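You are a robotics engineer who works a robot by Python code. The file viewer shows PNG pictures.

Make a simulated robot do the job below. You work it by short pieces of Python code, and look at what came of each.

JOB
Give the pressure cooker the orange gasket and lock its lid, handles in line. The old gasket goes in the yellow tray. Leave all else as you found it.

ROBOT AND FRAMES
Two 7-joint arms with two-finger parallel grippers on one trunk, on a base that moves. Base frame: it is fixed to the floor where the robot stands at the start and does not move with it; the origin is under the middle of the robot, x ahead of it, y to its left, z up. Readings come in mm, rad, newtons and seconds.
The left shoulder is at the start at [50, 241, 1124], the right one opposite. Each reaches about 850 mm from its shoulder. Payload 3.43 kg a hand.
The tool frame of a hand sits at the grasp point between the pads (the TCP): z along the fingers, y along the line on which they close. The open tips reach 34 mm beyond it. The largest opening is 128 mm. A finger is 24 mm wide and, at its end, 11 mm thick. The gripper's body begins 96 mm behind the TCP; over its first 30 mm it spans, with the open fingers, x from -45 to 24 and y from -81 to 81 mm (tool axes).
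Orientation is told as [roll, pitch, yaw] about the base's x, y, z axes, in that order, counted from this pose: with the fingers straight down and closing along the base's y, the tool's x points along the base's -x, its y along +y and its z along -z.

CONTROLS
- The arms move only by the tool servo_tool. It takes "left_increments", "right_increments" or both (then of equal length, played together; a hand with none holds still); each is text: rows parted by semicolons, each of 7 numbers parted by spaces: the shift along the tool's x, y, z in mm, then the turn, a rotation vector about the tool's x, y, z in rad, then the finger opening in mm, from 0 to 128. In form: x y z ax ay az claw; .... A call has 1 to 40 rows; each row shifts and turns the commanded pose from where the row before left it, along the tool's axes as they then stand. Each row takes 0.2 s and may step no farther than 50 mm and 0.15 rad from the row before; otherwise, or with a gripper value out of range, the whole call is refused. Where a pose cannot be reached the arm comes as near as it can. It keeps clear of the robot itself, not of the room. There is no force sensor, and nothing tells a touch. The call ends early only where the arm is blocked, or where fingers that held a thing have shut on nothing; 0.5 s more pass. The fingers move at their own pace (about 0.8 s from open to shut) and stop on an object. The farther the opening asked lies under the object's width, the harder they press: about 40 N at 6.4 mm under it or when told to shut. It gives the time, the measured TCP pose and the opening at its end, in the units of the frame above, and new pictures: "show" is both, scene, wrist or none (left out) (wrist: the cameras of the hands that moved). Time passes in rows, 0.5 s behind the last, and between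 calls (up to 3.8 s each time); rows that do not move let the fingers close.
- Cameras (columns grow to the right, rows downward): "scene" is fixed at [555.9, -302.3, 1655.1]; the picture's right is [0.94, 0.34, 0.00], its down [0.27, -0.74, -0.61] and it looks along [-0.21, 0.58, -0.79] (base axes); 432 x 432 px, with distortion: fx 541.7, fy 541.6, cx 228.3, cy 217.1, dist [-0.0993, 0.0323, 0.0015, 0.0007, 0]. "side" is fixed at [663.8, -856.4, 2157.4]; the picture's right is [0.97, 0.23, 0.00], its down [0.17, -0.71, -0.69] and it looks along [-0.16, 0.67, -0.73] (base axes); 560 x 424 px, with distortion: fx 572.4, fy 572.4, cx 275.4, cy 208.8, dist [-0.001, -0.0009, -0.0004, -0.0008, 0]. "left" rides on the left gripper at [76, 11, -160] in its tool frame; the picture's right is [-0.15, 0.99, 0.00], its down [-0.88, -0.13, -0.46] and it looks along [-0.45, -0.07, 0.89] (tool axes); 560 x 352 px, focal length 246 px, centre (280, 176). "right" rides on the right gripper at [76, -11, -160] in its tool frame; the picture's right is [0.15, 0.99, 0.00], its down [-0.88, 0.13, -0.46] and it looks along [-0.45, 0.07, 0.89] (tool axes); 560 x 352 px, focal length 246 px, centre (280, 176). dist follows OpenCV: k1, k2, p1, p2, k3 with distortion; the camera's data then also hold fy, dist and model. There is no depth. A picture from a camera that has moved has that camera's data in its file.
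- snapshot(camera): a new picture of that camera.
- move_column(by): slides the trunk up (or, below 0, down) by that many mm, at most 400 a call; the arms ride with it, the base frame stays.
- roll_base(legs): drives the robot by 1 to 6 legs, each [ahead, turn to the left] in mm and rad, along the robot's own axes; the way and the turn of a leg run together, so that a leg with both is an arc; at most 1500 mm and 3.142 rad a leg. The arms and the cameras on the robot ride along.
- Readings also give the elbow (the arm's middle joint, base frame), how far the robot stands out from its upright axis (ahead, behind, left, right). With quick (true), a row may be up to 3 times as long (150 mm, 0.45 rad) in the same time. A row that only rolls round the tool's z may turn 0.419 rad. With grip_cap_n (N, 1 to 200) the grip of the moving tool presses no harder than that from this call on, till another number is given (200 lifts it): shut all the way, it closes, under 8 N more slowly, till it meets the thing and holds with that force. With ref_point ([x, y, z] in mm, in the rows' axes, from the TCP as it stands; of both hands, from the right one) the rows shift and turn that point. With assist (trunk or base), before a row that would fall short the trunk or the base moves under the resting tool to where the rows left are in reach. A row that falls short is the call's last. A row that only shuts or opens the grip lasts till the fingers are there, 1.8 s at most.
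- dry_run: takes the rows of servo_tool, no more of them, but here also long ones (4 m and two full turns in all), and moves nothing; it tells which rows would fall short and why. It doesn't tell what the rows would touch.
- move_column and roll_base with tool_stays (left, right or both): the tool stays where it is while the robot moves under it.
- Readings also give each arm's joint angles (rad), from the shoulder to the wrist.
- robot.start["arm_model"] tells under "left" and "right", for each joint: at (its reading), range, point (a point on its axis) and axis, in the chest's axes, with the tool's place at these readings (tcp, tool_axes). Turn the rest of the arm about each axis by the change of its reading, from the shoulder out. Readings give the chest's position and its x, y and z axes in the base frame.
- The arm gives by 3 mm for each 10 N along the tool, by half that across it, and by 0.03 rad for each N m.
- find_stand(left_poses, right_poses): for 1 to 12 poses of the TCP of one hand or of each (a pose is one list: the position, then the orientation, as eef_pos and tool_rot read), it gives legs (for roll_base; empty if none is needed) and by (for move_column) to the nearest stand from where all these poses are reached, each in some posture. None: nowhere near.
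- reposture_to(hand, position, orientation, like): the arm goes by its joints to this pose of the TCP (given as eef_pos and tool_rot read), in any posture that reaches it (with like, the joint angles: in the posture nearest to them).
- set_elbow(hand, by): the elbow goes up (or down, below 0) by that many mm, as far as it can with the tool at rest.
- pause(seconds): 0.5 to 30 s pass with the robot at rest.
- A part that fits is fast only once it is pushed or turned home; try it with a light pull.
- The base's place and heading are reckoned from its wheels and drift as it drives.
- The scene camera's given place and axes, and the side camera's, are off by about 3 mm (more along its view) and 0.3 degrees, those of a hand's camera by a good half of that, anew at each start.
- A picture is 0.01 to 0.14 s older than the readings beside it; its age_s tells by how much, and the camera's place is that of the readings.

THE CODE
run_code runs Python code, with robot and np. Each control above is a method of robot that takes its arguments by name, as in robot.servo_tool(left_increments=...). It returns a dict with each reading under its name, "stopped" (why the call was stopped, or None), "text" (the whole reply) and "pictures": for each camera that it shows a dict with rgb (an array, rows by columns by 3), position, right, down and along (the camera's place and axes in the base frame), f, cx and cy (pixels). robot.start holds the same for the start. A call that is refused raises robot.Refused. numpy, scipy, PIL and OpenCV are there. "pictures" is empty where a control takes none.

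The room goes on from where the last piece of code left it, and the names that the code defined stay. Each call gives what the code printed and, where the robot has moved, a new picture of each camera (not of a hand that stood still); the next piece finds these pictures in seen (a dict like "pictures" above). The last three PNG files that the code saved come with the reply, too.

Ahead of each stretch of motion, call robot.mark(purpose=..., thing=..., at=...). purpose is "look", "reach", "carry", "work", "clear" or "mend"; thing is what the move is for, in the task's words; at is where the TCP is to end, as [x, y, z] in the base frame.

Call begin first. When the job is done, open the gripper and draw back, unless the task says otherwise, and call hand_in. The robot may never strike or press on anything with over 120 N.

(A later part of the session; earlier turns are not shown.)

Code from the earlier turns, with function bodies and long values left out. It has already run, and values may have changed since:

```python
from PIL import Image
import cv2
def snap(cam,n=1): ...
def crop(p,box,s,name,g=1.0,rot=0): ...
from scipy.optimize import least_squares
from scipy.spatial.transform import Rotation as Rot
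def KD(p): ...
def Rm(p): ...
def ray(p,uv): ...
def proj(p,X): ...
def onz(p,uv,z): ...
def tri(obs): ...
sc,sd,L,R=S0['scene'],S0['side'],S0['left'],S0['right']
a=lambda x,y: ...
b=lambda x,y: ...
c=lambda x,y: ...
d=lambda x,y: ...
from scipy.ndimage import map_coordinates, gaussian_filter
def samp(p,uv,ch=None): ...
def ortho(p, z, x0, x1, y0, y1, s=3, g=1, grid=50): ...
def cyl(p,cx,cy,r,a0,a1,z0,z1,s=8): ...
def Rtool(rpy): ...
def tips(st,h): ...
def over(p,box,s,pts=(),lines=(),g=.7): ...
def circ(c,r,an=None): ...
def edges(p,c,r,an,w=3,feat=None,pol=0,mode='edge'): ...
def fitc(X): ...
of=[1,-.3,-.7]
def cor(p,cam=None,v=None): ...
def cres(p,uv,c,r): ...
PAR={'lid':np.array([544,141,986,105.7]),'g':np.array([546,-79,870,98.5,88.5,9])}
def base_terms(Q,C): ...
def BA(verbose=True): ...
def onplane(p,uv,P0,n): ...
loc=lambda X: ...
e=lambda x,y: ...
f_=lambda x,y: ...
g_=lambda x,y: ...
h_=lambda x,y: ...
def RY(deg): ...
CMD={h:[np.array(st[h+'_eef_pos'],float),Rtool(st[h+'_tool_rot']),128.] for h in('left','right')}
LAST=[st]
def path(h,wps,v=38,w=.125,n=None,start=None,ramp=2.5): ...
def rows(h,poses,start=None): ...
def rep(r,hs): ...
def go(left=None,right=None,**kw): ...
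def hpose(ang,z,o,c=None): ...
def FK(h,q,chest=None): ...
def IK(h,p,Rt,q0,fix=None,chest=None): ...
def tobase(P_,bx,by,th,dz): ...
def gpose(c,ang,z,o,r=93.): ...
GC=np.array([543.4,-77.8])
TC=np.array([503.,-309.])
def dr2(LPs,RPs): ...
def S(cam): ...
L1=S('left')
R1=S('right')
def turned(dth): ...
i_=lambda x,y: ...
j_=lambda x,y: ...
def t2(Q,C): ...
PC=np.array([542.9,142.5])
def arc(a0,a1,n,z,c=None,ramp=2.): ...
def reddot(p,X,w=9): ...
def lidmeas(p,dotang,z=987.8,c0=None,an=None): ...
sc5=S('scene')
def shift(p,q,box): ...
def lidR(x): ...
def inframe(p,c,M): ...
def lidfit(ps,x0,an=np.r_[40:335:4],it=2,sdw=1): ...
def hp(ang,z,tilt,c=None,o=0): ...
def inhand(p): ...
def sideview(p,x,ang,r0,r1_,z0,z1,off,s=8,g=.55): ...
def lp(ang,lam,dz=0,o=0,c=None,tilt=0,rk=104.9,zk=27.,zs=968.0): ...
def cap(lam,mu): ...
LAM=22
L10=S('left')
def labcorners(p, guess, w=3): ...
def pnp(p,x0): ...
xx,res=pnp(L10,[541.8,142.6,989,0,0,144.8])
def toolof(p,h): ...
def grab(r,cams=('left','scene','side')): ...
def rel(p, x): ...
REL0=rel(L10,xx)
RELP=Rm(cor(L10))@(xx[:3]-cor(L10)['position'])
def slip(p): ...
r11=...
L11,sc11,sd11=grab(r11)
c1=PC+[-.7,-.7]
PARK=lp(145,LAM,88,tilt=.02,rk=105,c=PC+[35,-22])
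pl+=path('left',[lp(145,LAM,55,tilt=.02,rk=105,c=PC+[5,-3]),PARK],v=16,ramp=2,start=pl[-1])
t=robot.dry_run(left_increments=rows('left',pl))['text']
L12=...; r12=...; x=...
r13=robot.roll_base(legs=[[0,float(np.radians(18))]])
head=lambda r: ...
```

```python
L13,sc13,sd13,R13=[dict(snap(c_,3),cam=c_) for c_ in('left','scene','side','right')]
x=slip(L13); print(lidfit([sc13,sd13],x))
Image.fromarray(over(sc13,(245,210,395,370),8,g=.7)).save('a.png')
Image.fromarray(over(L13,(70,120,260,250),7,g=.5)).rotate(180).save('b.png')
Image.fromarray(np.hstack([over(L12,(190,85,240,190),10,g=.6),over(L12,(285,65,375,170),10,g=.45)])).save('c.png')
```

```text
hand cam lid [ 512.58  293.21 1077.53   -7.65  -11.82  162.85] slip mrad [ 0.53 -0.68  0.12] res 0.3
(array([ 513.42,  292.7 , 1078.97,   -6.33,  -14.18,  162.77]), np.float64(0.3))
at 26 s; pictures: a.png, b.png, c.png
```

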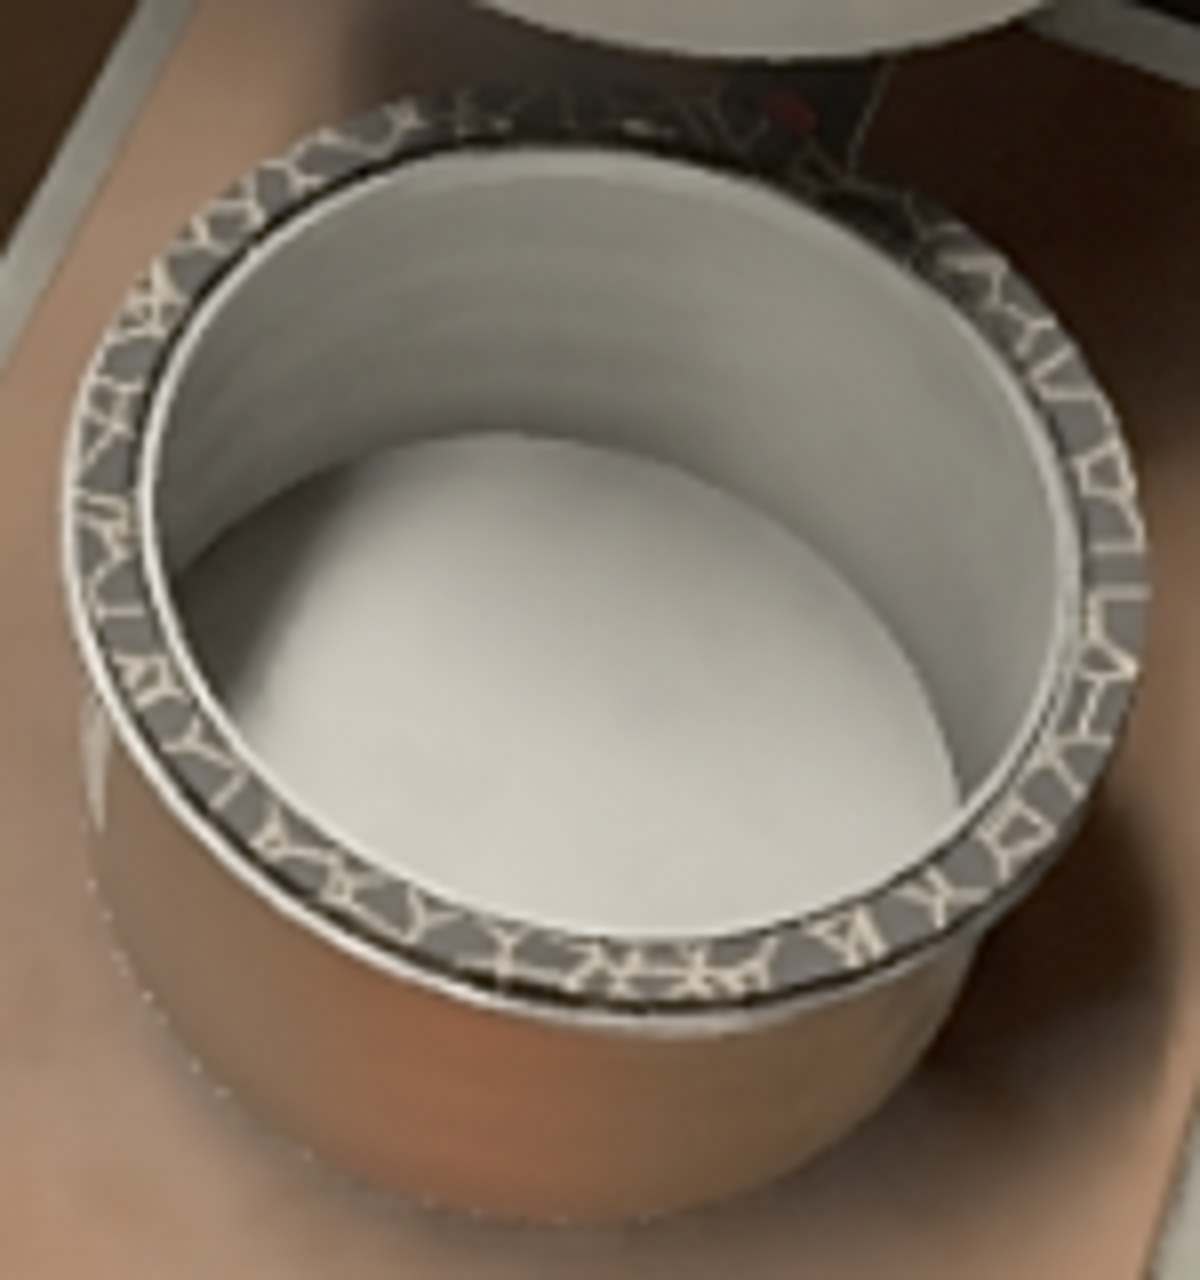

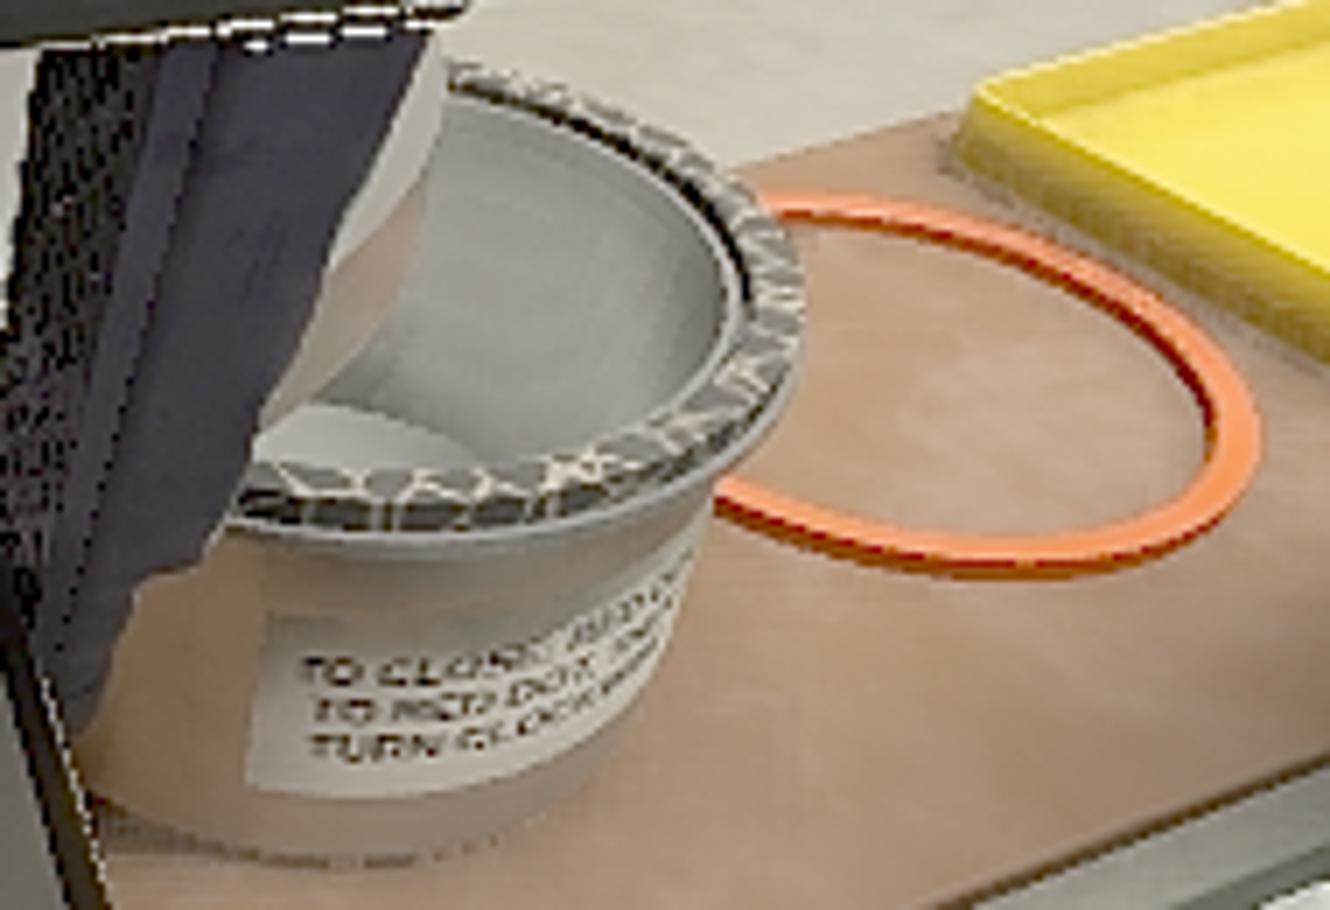

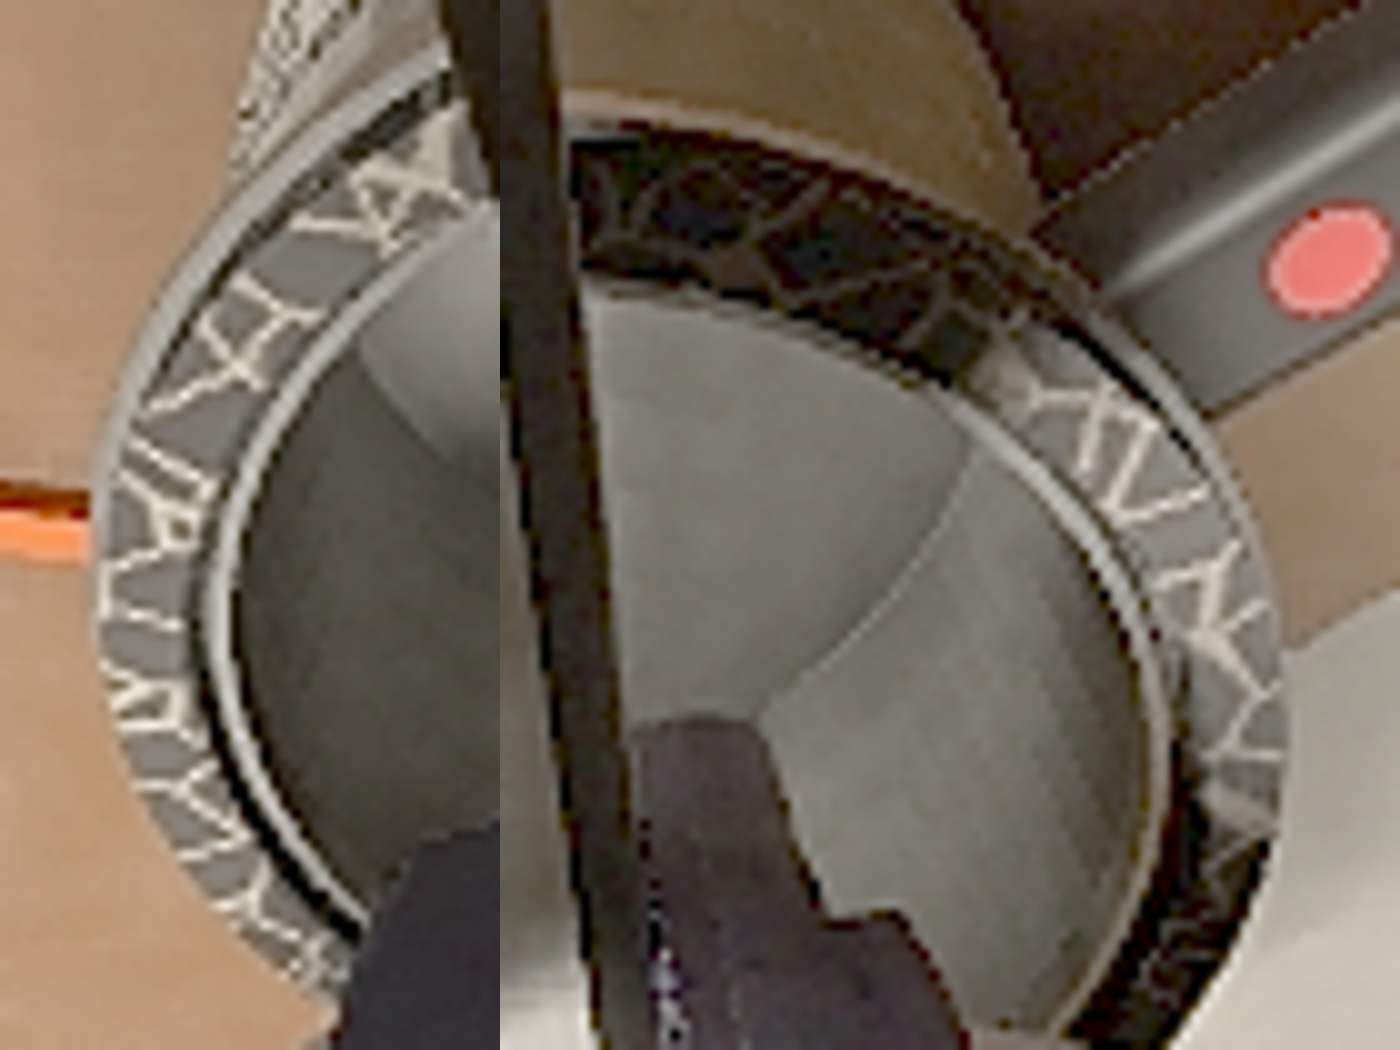

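```python
def polar(p,c,a0=0,a1=360,r0=72,r1_=116,sa=4,sr=8,g=.6,grid=True):
    A,Rr=np.meshgrid(np.radians(np.arange(a0,a1,1/sa)),np.arange(r0,r1_,1/sr))
    uv=proj(p,np.c_[c[0]+(Rr*np.cos(A)).ravel(),c[1]+(Rr*np.sin(A)).ravel(),np.full(A.size,c[2])]).reshape(*A.shape,2).astype(np.float32)
    im=(255*(cv2.remap(p['rgb'],uv[...,0]-.5,uv[...,1]-.5,cv2.INTER_CUBIC)/255.)**g).astype(np.uint8)
    if grid:
        for a_ in range(a0,a1,30):
            for r_ in range(80,r1_,10): cv2.drawMarker(im,(int((a_-a0)*sa),int((r_-r0)*sr)),(0,255,255),cv2.MARKER_CROSS,5,1)
    return im
cg=np.array([543,143,984.5])
Image.fromarray(np.vstack([polar(cor(p),cg) for p in (sc13,L12,L13)])).save('a.png')
for p in (sc13,L12,L13): print(cor(p)['position']-cg)
Image.fromarray(np.vstack([polar(cor(p),PAR['g'][:3]) for p in (sc13,L,L1,L12,L13)])).save('b.png')
```

```text
[  12.83 -441.64  673.73]
[-171.14  136.56  208.76]
[-274.5   237.21  209.67]
at 26 s; pictures: a.png, b.png
```

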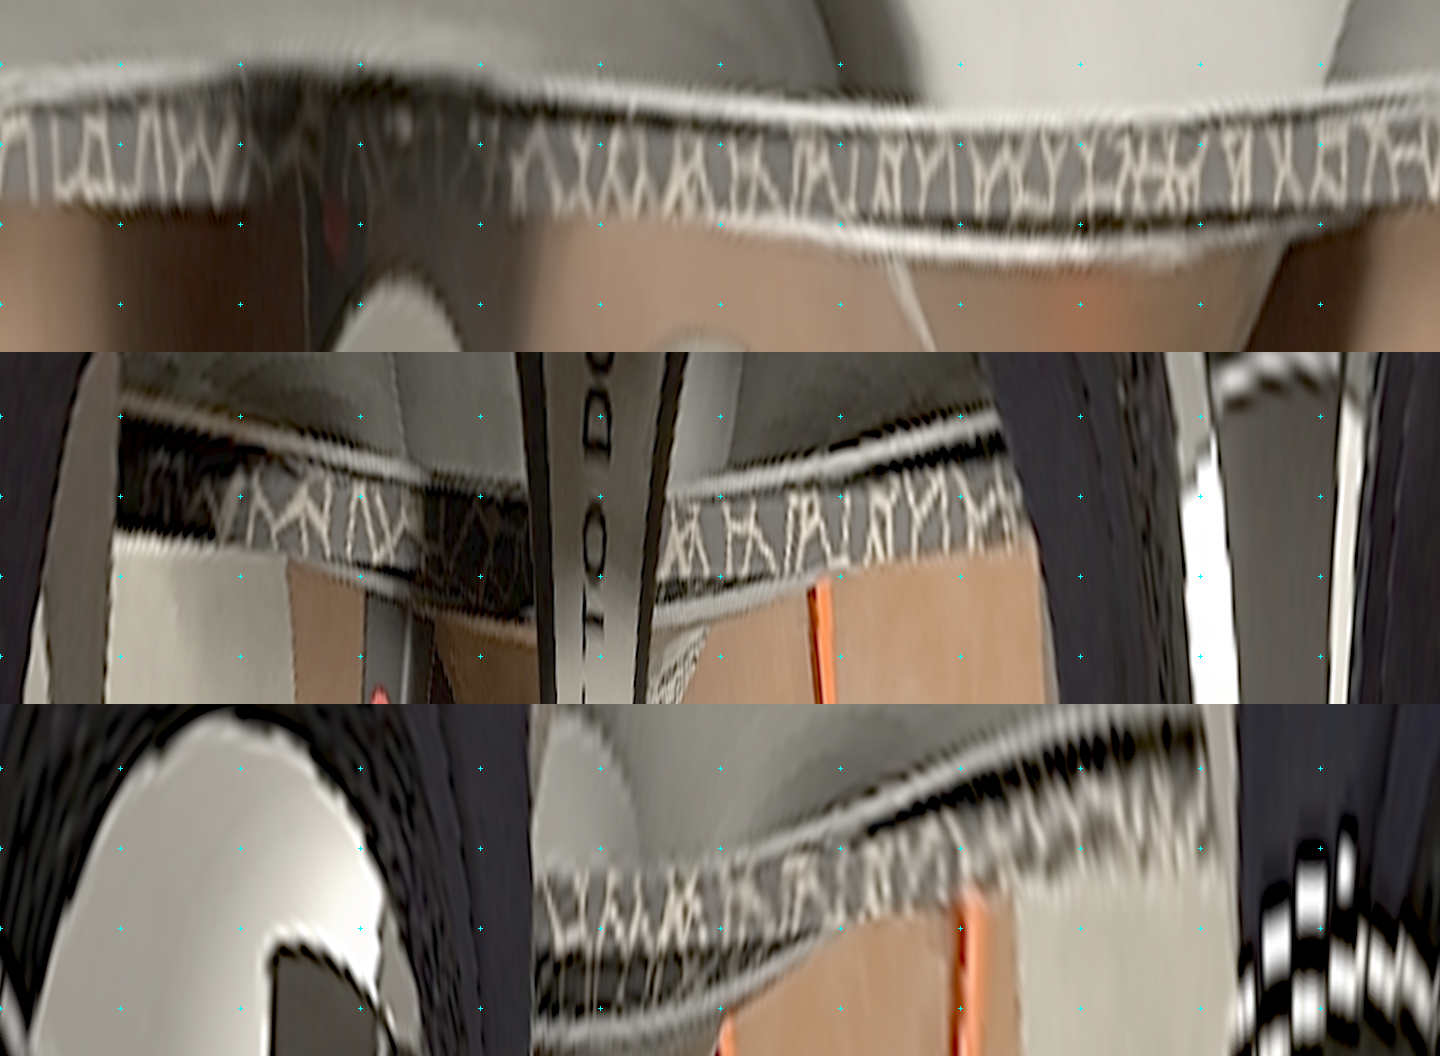

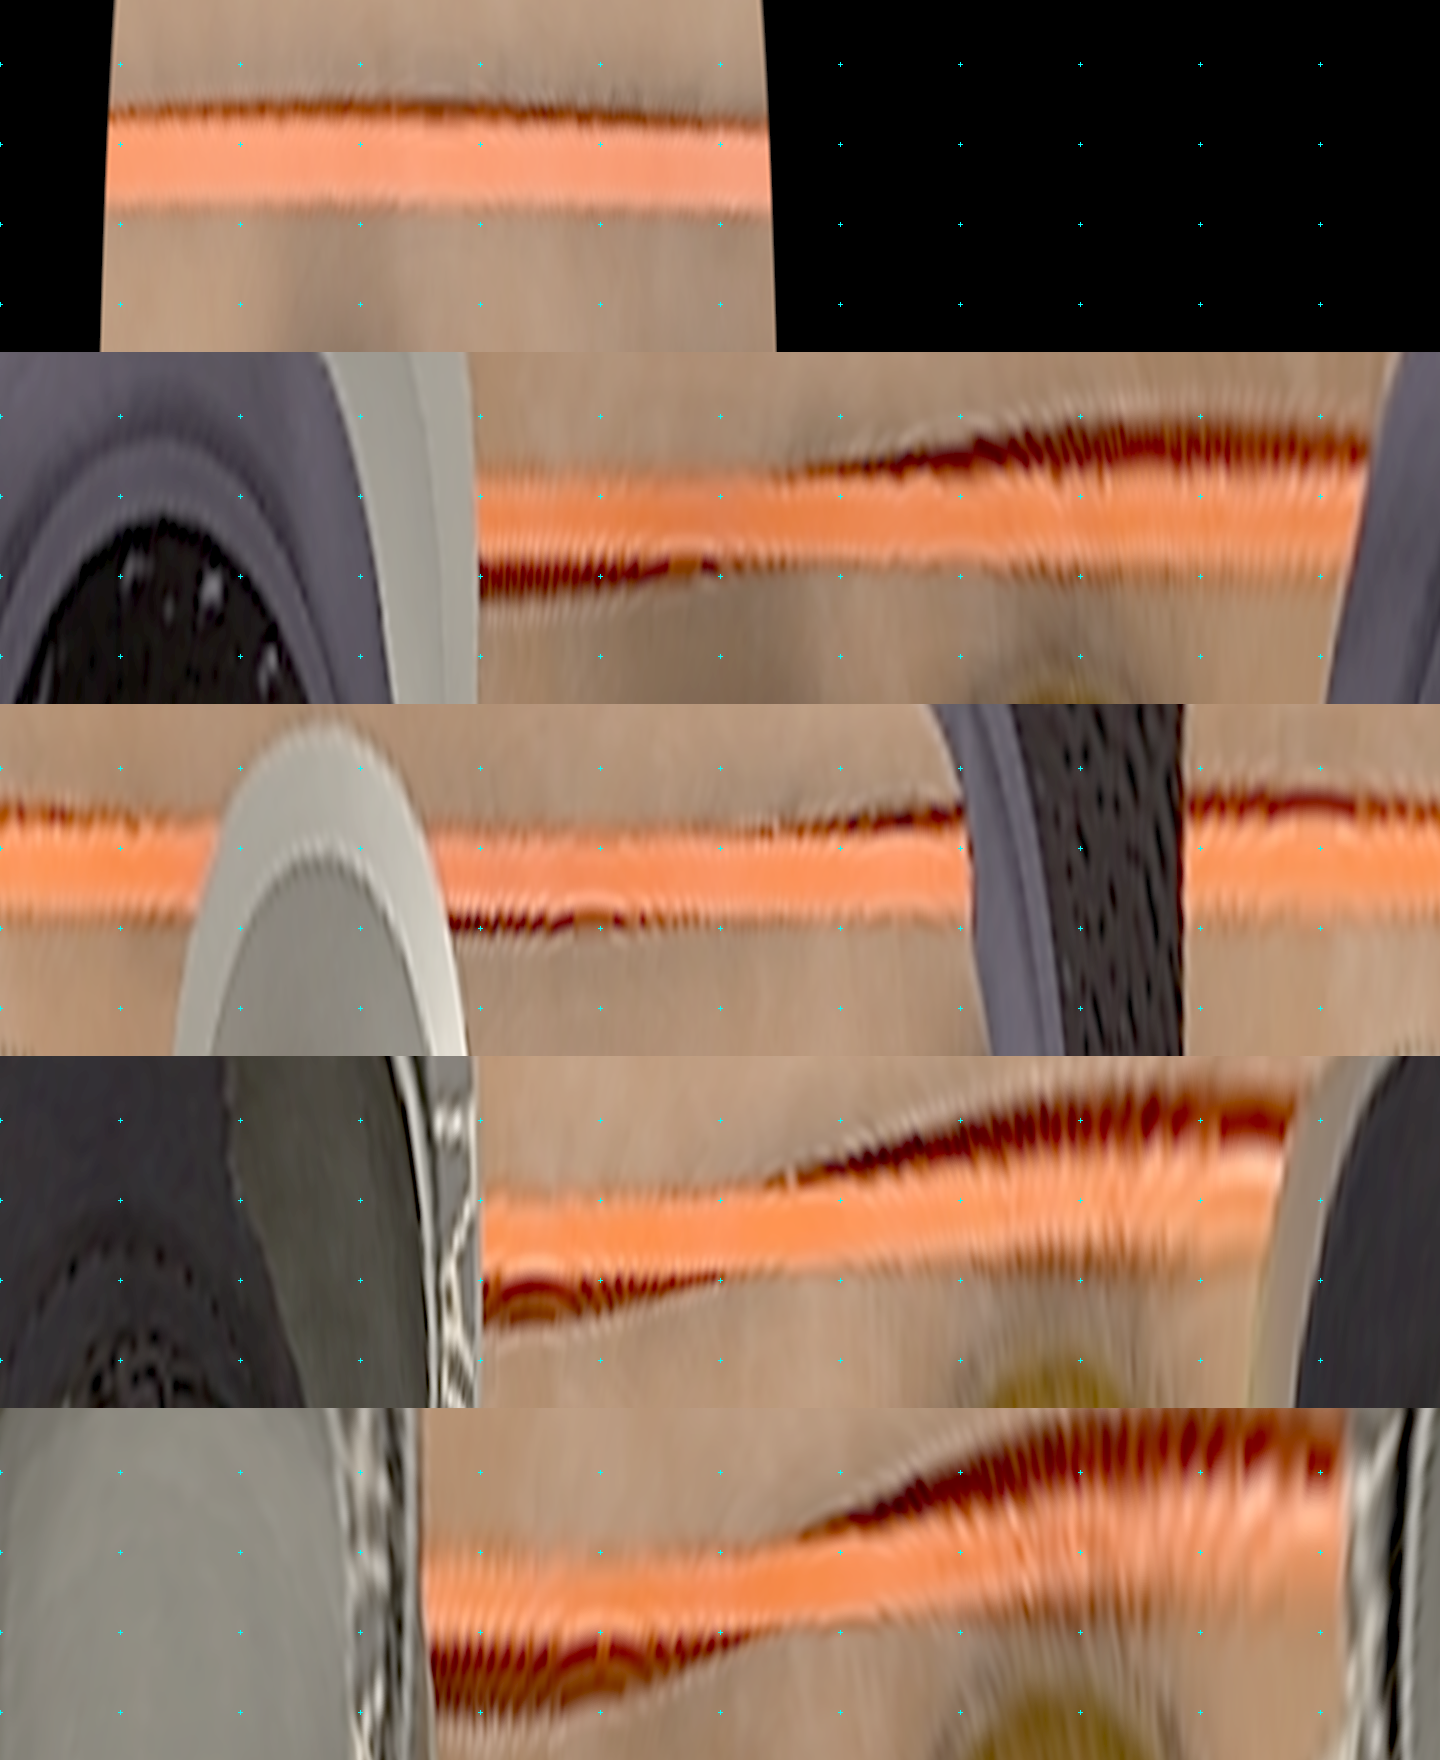

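```python
GA=235; OC=np.array([542.0,142.7])
pl=path('right',[gpose(OC+[-25,-18],GA+4,1075,30,92.7),gpose(OC,GA,1030,18,92.7)])
t=robot.dry_run(right_increments=rows('right',pl+[gpose(OC,GA,1005,18,92.7),gpose(OC,GA,1045,0,92.7)]))['text']; print(t,len(pl))
if 'every row' in t:
    robot.mark(purpose='reach',thing='old gasket',at=gpose(OC,GA,1012,18,92.7)[0].tolist())
    r14=go(right=pl)
```

```text
every row is in reach 11
t 28.6 stopped None chest [0.7, -0.2, 1124.9]
right [489.9, 66.8, 1029.3] [-0.001, -0.003, -0.609] open 17.0 elbow [304.5, -169.6, 1237.2] q [1.977, -0.274, -1.752, 0.815, -1.093, 1.635, -1.562]
   err [ 1.07  0.04 -0.7 ] mrad [-2.54 -1.89  1.86]
at 29 s; pictures: scene, right, side
```

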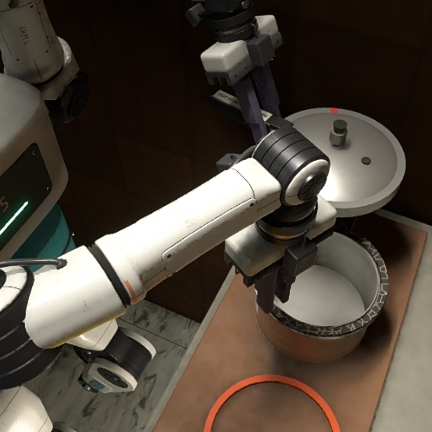

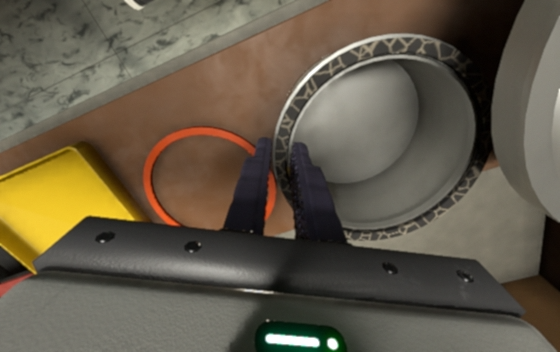

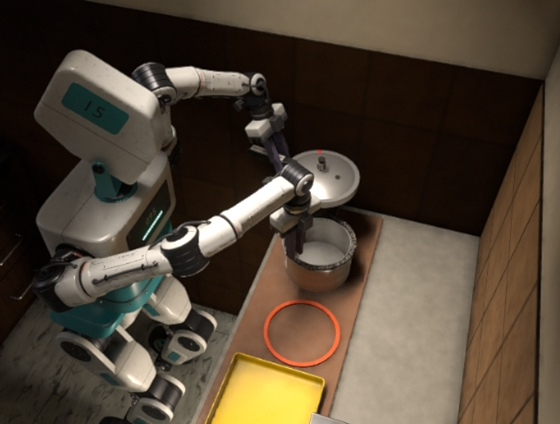

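```python
R14,sc14,sd14,L14=[dict(snap(c_,2),cam=c_) for c_ in('right','scene','side','left')]
cg=np.array([542,142.7,983.5])
Image.fromarray(np.vstack([polar(cor(p),cg) for p in (sc13,R14,L12)]+[polar(cor(R14),PAR['g'][:3])])).save('a.png')
Image.fromarray(np.hstack([over(cor(R14),(245,115,325,205),9,tips(r14,'right'),g=.6),over(cor(sc14),(245,275,305,325),16.2,tips(r14,'right'),g=.6)])).save('b.png')
Image.fromarray(over(cor(L14),(125,150,215,250),11,tips(r14,'right'),g=.5)).rotate(180).save('c.png')
```

```text
at 29 s; pictures: a.png, b.png, c.png
```

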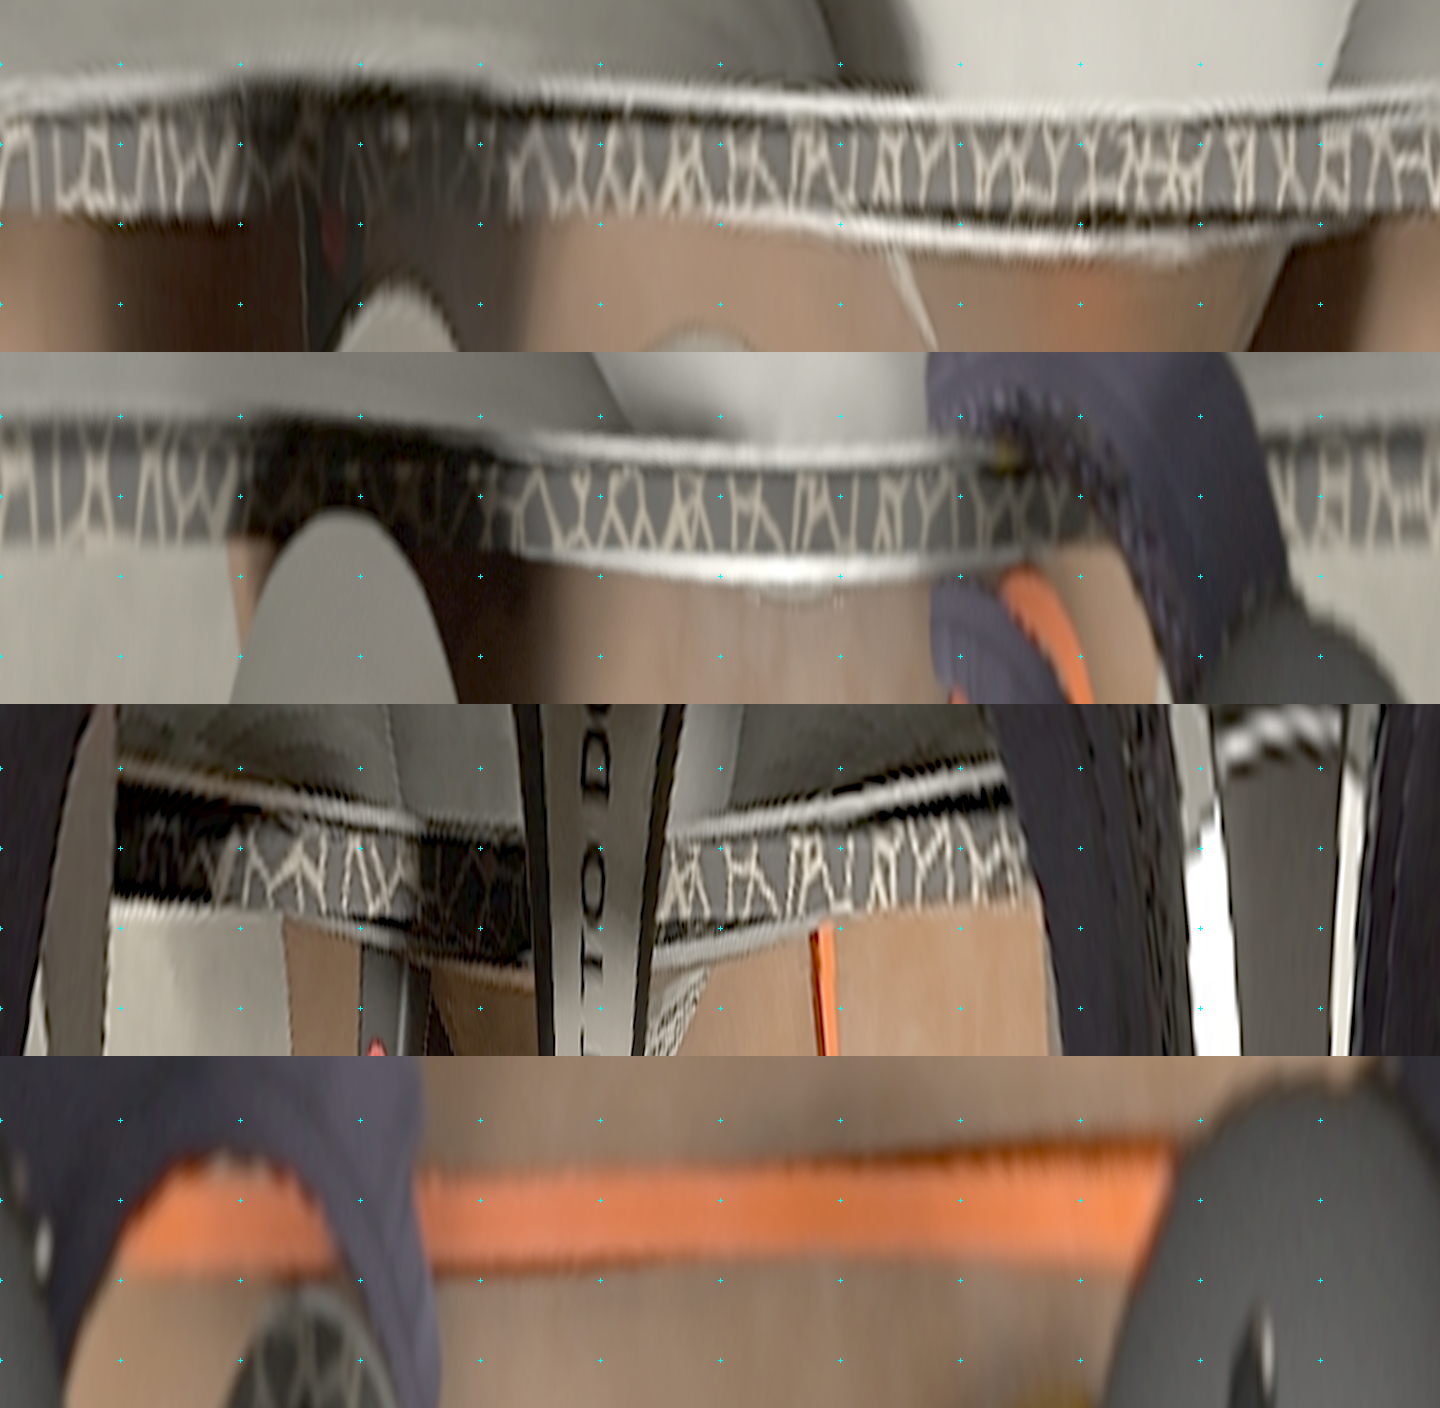

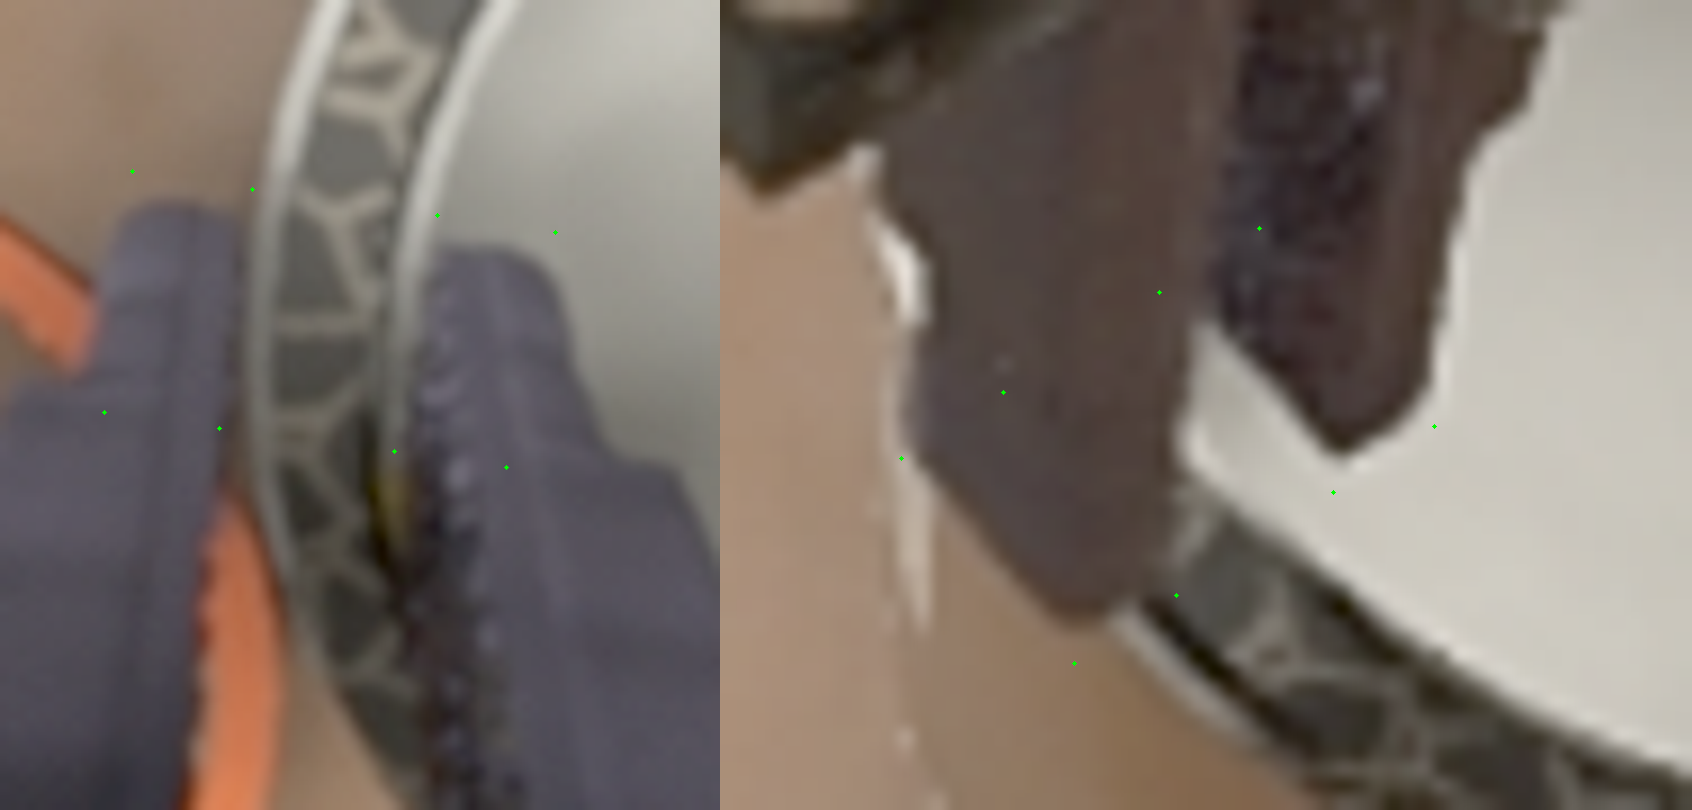

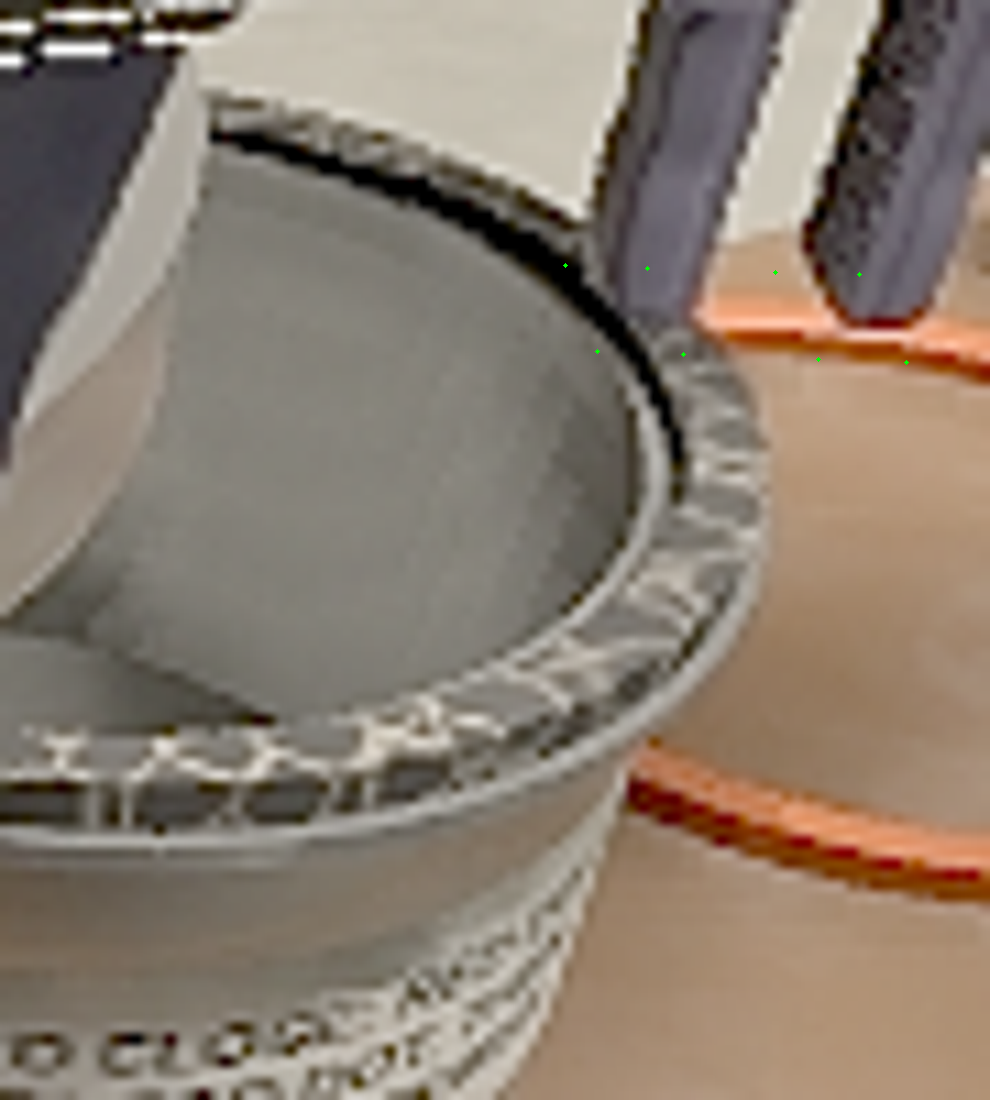

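```python
def ringpts(c,rot,an,rs): 
    A,Rr=np.meshgrid(np.radians(an+rot),rs); return np.c_[c[0]+(Rr*np.cos(A)).ravel(),c[1]+(Rr*np.sin(A)).ravel(),np.full(A.size,c[2])],A.shape
def ringtex(p,c,rot,an,rs):
    X,sh=ringpts(c,rot,an,rs); uv=proj(p,X); v=map_coordinates(p['rgb'].astype(float).mean(2),[uv[:,1]-.5,uv[:,0]-.5],order=1).reshape(sh)
    v=np.log(v+15); v=gaussian_filter(v,1.2); v=v-gaussian_filter(v.mean(0),20)[None]; return v/v.std()
def ringmatch(pr,p,an,c0,x0):
    rs=np.arange(88.5,97.6,.5); T=ringtex(cor(pr),c0,0,an,rs)
    s=least_squares(lambda x:(ringtex(cor(p),c0+x[:3],x[3],an,rs)-T).ravel(),x0,diff_step=None,x_scale=[1,1,2,.5],jac='3-point',loss='soft_l1'); return c0+s.x[:3],s.x[3],np.sqrt((s.fun**2).mean())
cg=np.array([542.2,143.2,983.0])
print('R14',ringmatch(sc13,R14,np.r_[-35:55:.4,132:255:.4],cg,[-.3,-.3,-2,.1]))
print('L12',ringmatch(sc13,L12,np.r_[40:55:.4,170:248:.4],cg,[.3,-.3,-1,.1]))
for nm,p,an in (('R14',R14,np.r_[35:75:4,115:285:4]),('R13',R13,np.r_[0:360:4]),('sd',sd13,np.r_[0:360:4])):
    q=cor(p); 
    for z in (870,873):
        o=fitc(onz(q,edges(q,np.r_[GC,872],98.5,an,3,pol=-1,feat=of),z-2)); i=fitc(onz(q,edges(q,np.r_[GC,872],87,an,3,pol=1,feat=of),z-2)); print(nm,z,(o[0]+i[0])/2)
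print(FK('right',r14['right_joint angles'],[0,0,0])[0][2]+r14['chest position'][2],toolof(R14,'right')[0])
```

```text
R14 (array([543.79, 142.93, 980.05]), np.float64(0.20441260698095023), np.float64(0.42491120625110834))
L12 (array([542.59, 141.8 , 981.42]), np.float64(-0.2760777043395592), np.float64(0.5849635877031543))
R14 870 [545.5  -80.26  93.7 ]
R14 873 [544.34 -78.57  92.83]
R13 870 [546.87 -77.66  93.62]
R13 873 [544.92 -77.61  93.06]
sd 870 [542.16 -74.71  93.02]
sd 873 [542.44 -76.53  92.81]
1029.838975103332 [ 491.2    65.07 1027.86]
at 29 s; pictures: none, as the robot has not moved
```

```python
def zs(r,h,p=None):
    o=[r[h+'_eef_pos'][2]-CMD[h][0][2],FK(h,r[h+'_joint angles'],[0,0,0])[0][2]+r['chest position'][2]-CMD[h][0][2]]
    if p is not None: o.append(toolof(p,h)[0][2]-CMD[h][0][2])
    print('z errs',np.array(o))
r15=go(right=path('right',[gpose(OC,GA,1009.5,18,92.7)],v=8,ramp=2),show='both',grip_cap_n=20)
R15,sc15,L15=grab(r15,('right','scene','left')); zs(r15,'right',R15)
print('R15',ringmatch(sc13,R15,np.r_[-25:55:.4,132:255:.4],cg,[1.5,-.3,-3,.1]))
Image.fromarray(np.hstack([over(cor(R15),(245,115,325,205),9,tips(r15,'right'),g=.6),over(cor(sc15),(245,280,305,330),16.2,tips(r15,'right'),g=.6)])).save('b.png')
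Image.fromarray(over(cor(L15),(125,170,195,240),14,g=.5)).rotate(180).save('c.png')
```

```text
t 29.8 stopped None chest [0.7, -0.2, 1125.0]
right [490.5, 66.1, 1009.8] [0.0, -0.003, -0.609] open 17.0 elbow [311.6, -174.1, 1229.6] q [1.948, -0.264, -1.766, 0.853, -1.108, 1.599, -1.546]
   err [ 1.67 -0.66  0.3 ] mrad [-1.72 -2.46  1.87]
z errs [0.3  1.32 0.09]
R15 (array([543.32, 144.12, 981.32]), np.float64(0.15586999015450212), np.float64(0.5838775748923439))
at 30 s; pictures: scene, right, side, b.png, c.png
```

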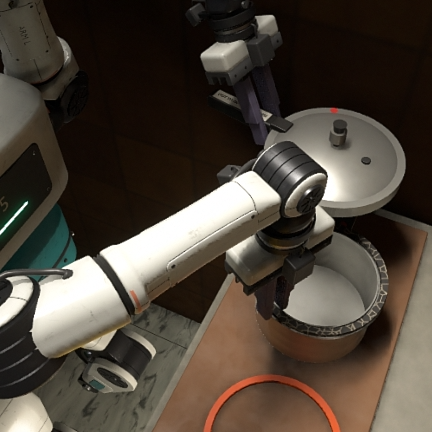

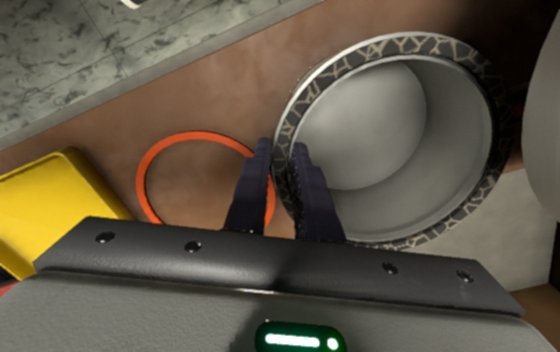

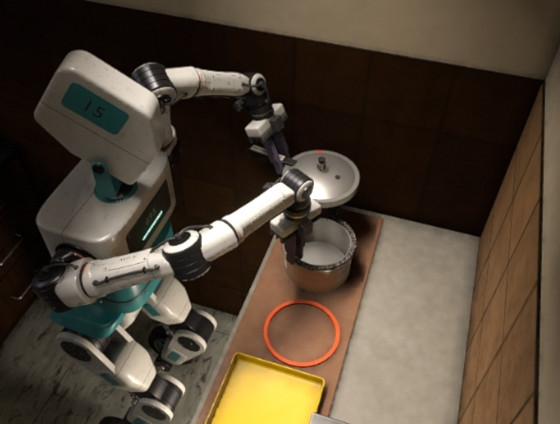

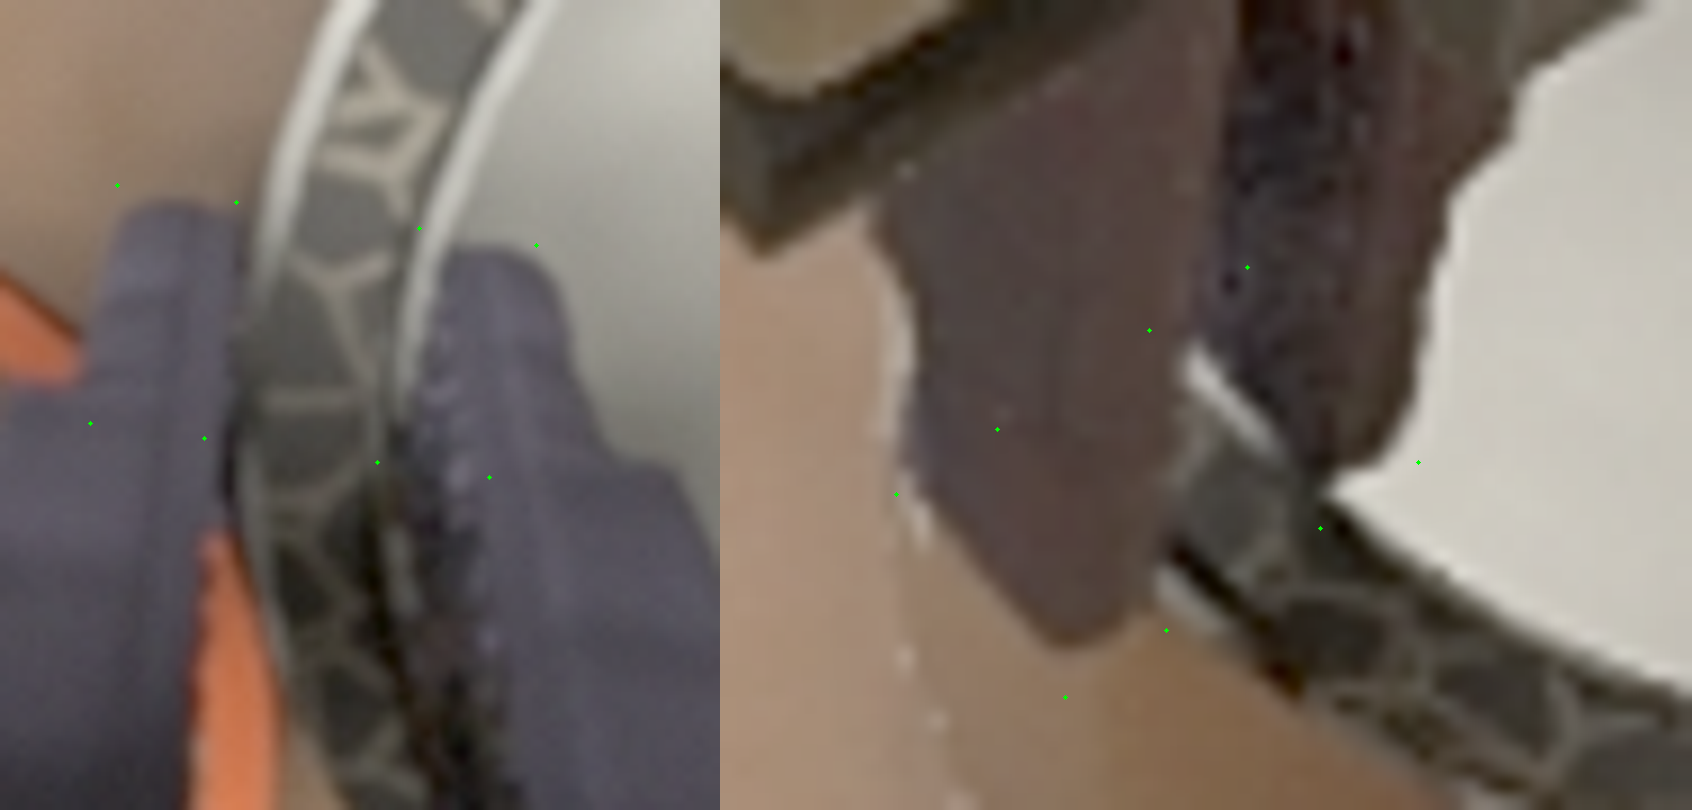

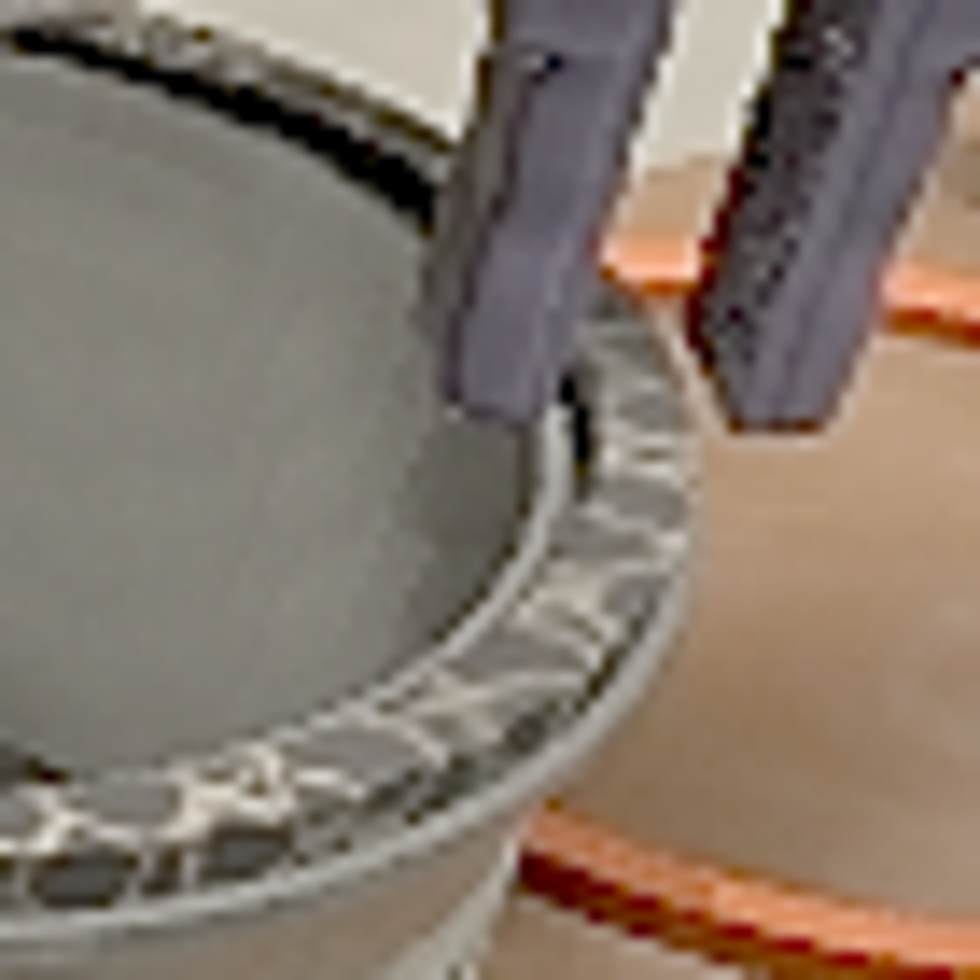

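```python
r16=go(right=[gpose(OC,GA,1010.3,18,92.7),gpose(OC,GA,1010.3,0,92.7)],show='both',grip_cap_n=20)
R16,sc16,L16=grab(r16,('right','scene','left')); zs(r16,'right',R16)
if 8<r16['right_opening']<12:
    robot.mark(purpose='carry',thing='old gasket',at=gpose(TC,222,903,0,92.7)[0].tolist())
    r17=go(right=path('right',[gpose(OC,GA,1032,0,92.7)],v=8,ramp=2))
```

```text
t 30.8 stopped None chest [0.6, -0.2, 1125.0]
right [490.0, 66.1, 1009.9] [0.0, -0.001, -0.609] open 9.3 elbow [311.6, -174.1, 1229.6] q [1.948, -0.264, -1.766, 0.855, -1.108, 1.599, -1.545]
   err [ 1.17 -0.66 -0.4 ] mrad [-0.57 -0.82  1.87]
z errs [-0.4   0.25 -0.62]
t 32.1 stopped None chest [0.7, -0.2, 1124.9]
right [489.7, 65.3, 1033.0] [-0.001, -0.001, -0.609] open 9.3 elbow [306.4, -168.6, 1236.2] q [1.979, -0.276, -1.744, 0.806, -1.094, 1.646, -1.566]
   err [ 0.87 -1.46  1.  ] mrad [-1.39 -0.25  1.86]
at 32 s; pictures: scene, right, side
```

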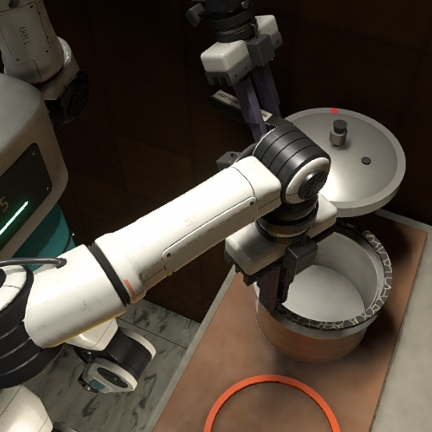

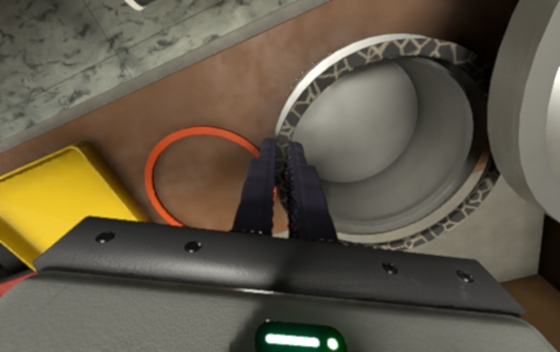

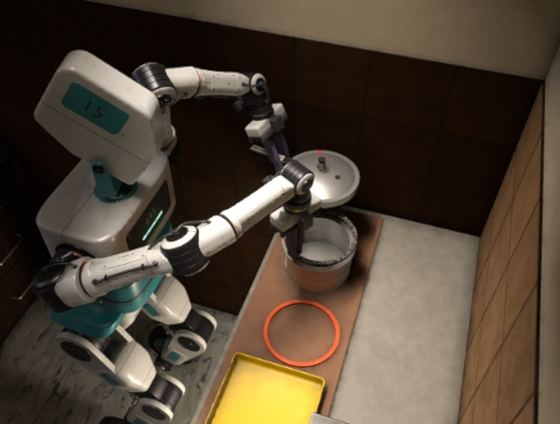

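```python
R17=S('right'); sc17=S('scene')
print('in hand',shift(R16,R17,(400,232,460,252)),shift(R16,R17,(380,42,440,56)))
Image.fromarray(np.vstack([np.hstack([ortho(cor(p),z,350,660,-470,-150,1.25,1.) for p in (sd13,R13,L1,L12)]) for z in (894,870)])).save('a.png')
Image.fromarray(np.vstack([over(p,(0,60,240,290),2.4,g=.6) for p in (R,R13,R1)]).transpose(1,0,2)[:, ::1]).save('b.png')
Image.fromarray(np.hstack([over(p,(0,120,200,352),3.5,g=.5) for p in (L1,L12)])).save('c.png')
print('bin',onz(cor(R),(40,100),150),onz(cor(R13),(62,126),150),onz(cor(R1),(58,122),0))
```

```text
in hand (array([0.14, 0.1 ]), 0.933) (array([ 0.03, -0.07]), 0.974)
bin [  606.05 -1152.19   150.  ] [  613.23 -1145.27   150.  ] [  207.13 -1424.53     0.  ]
at 32 s; pictures: a.png, b.png, c.png
```

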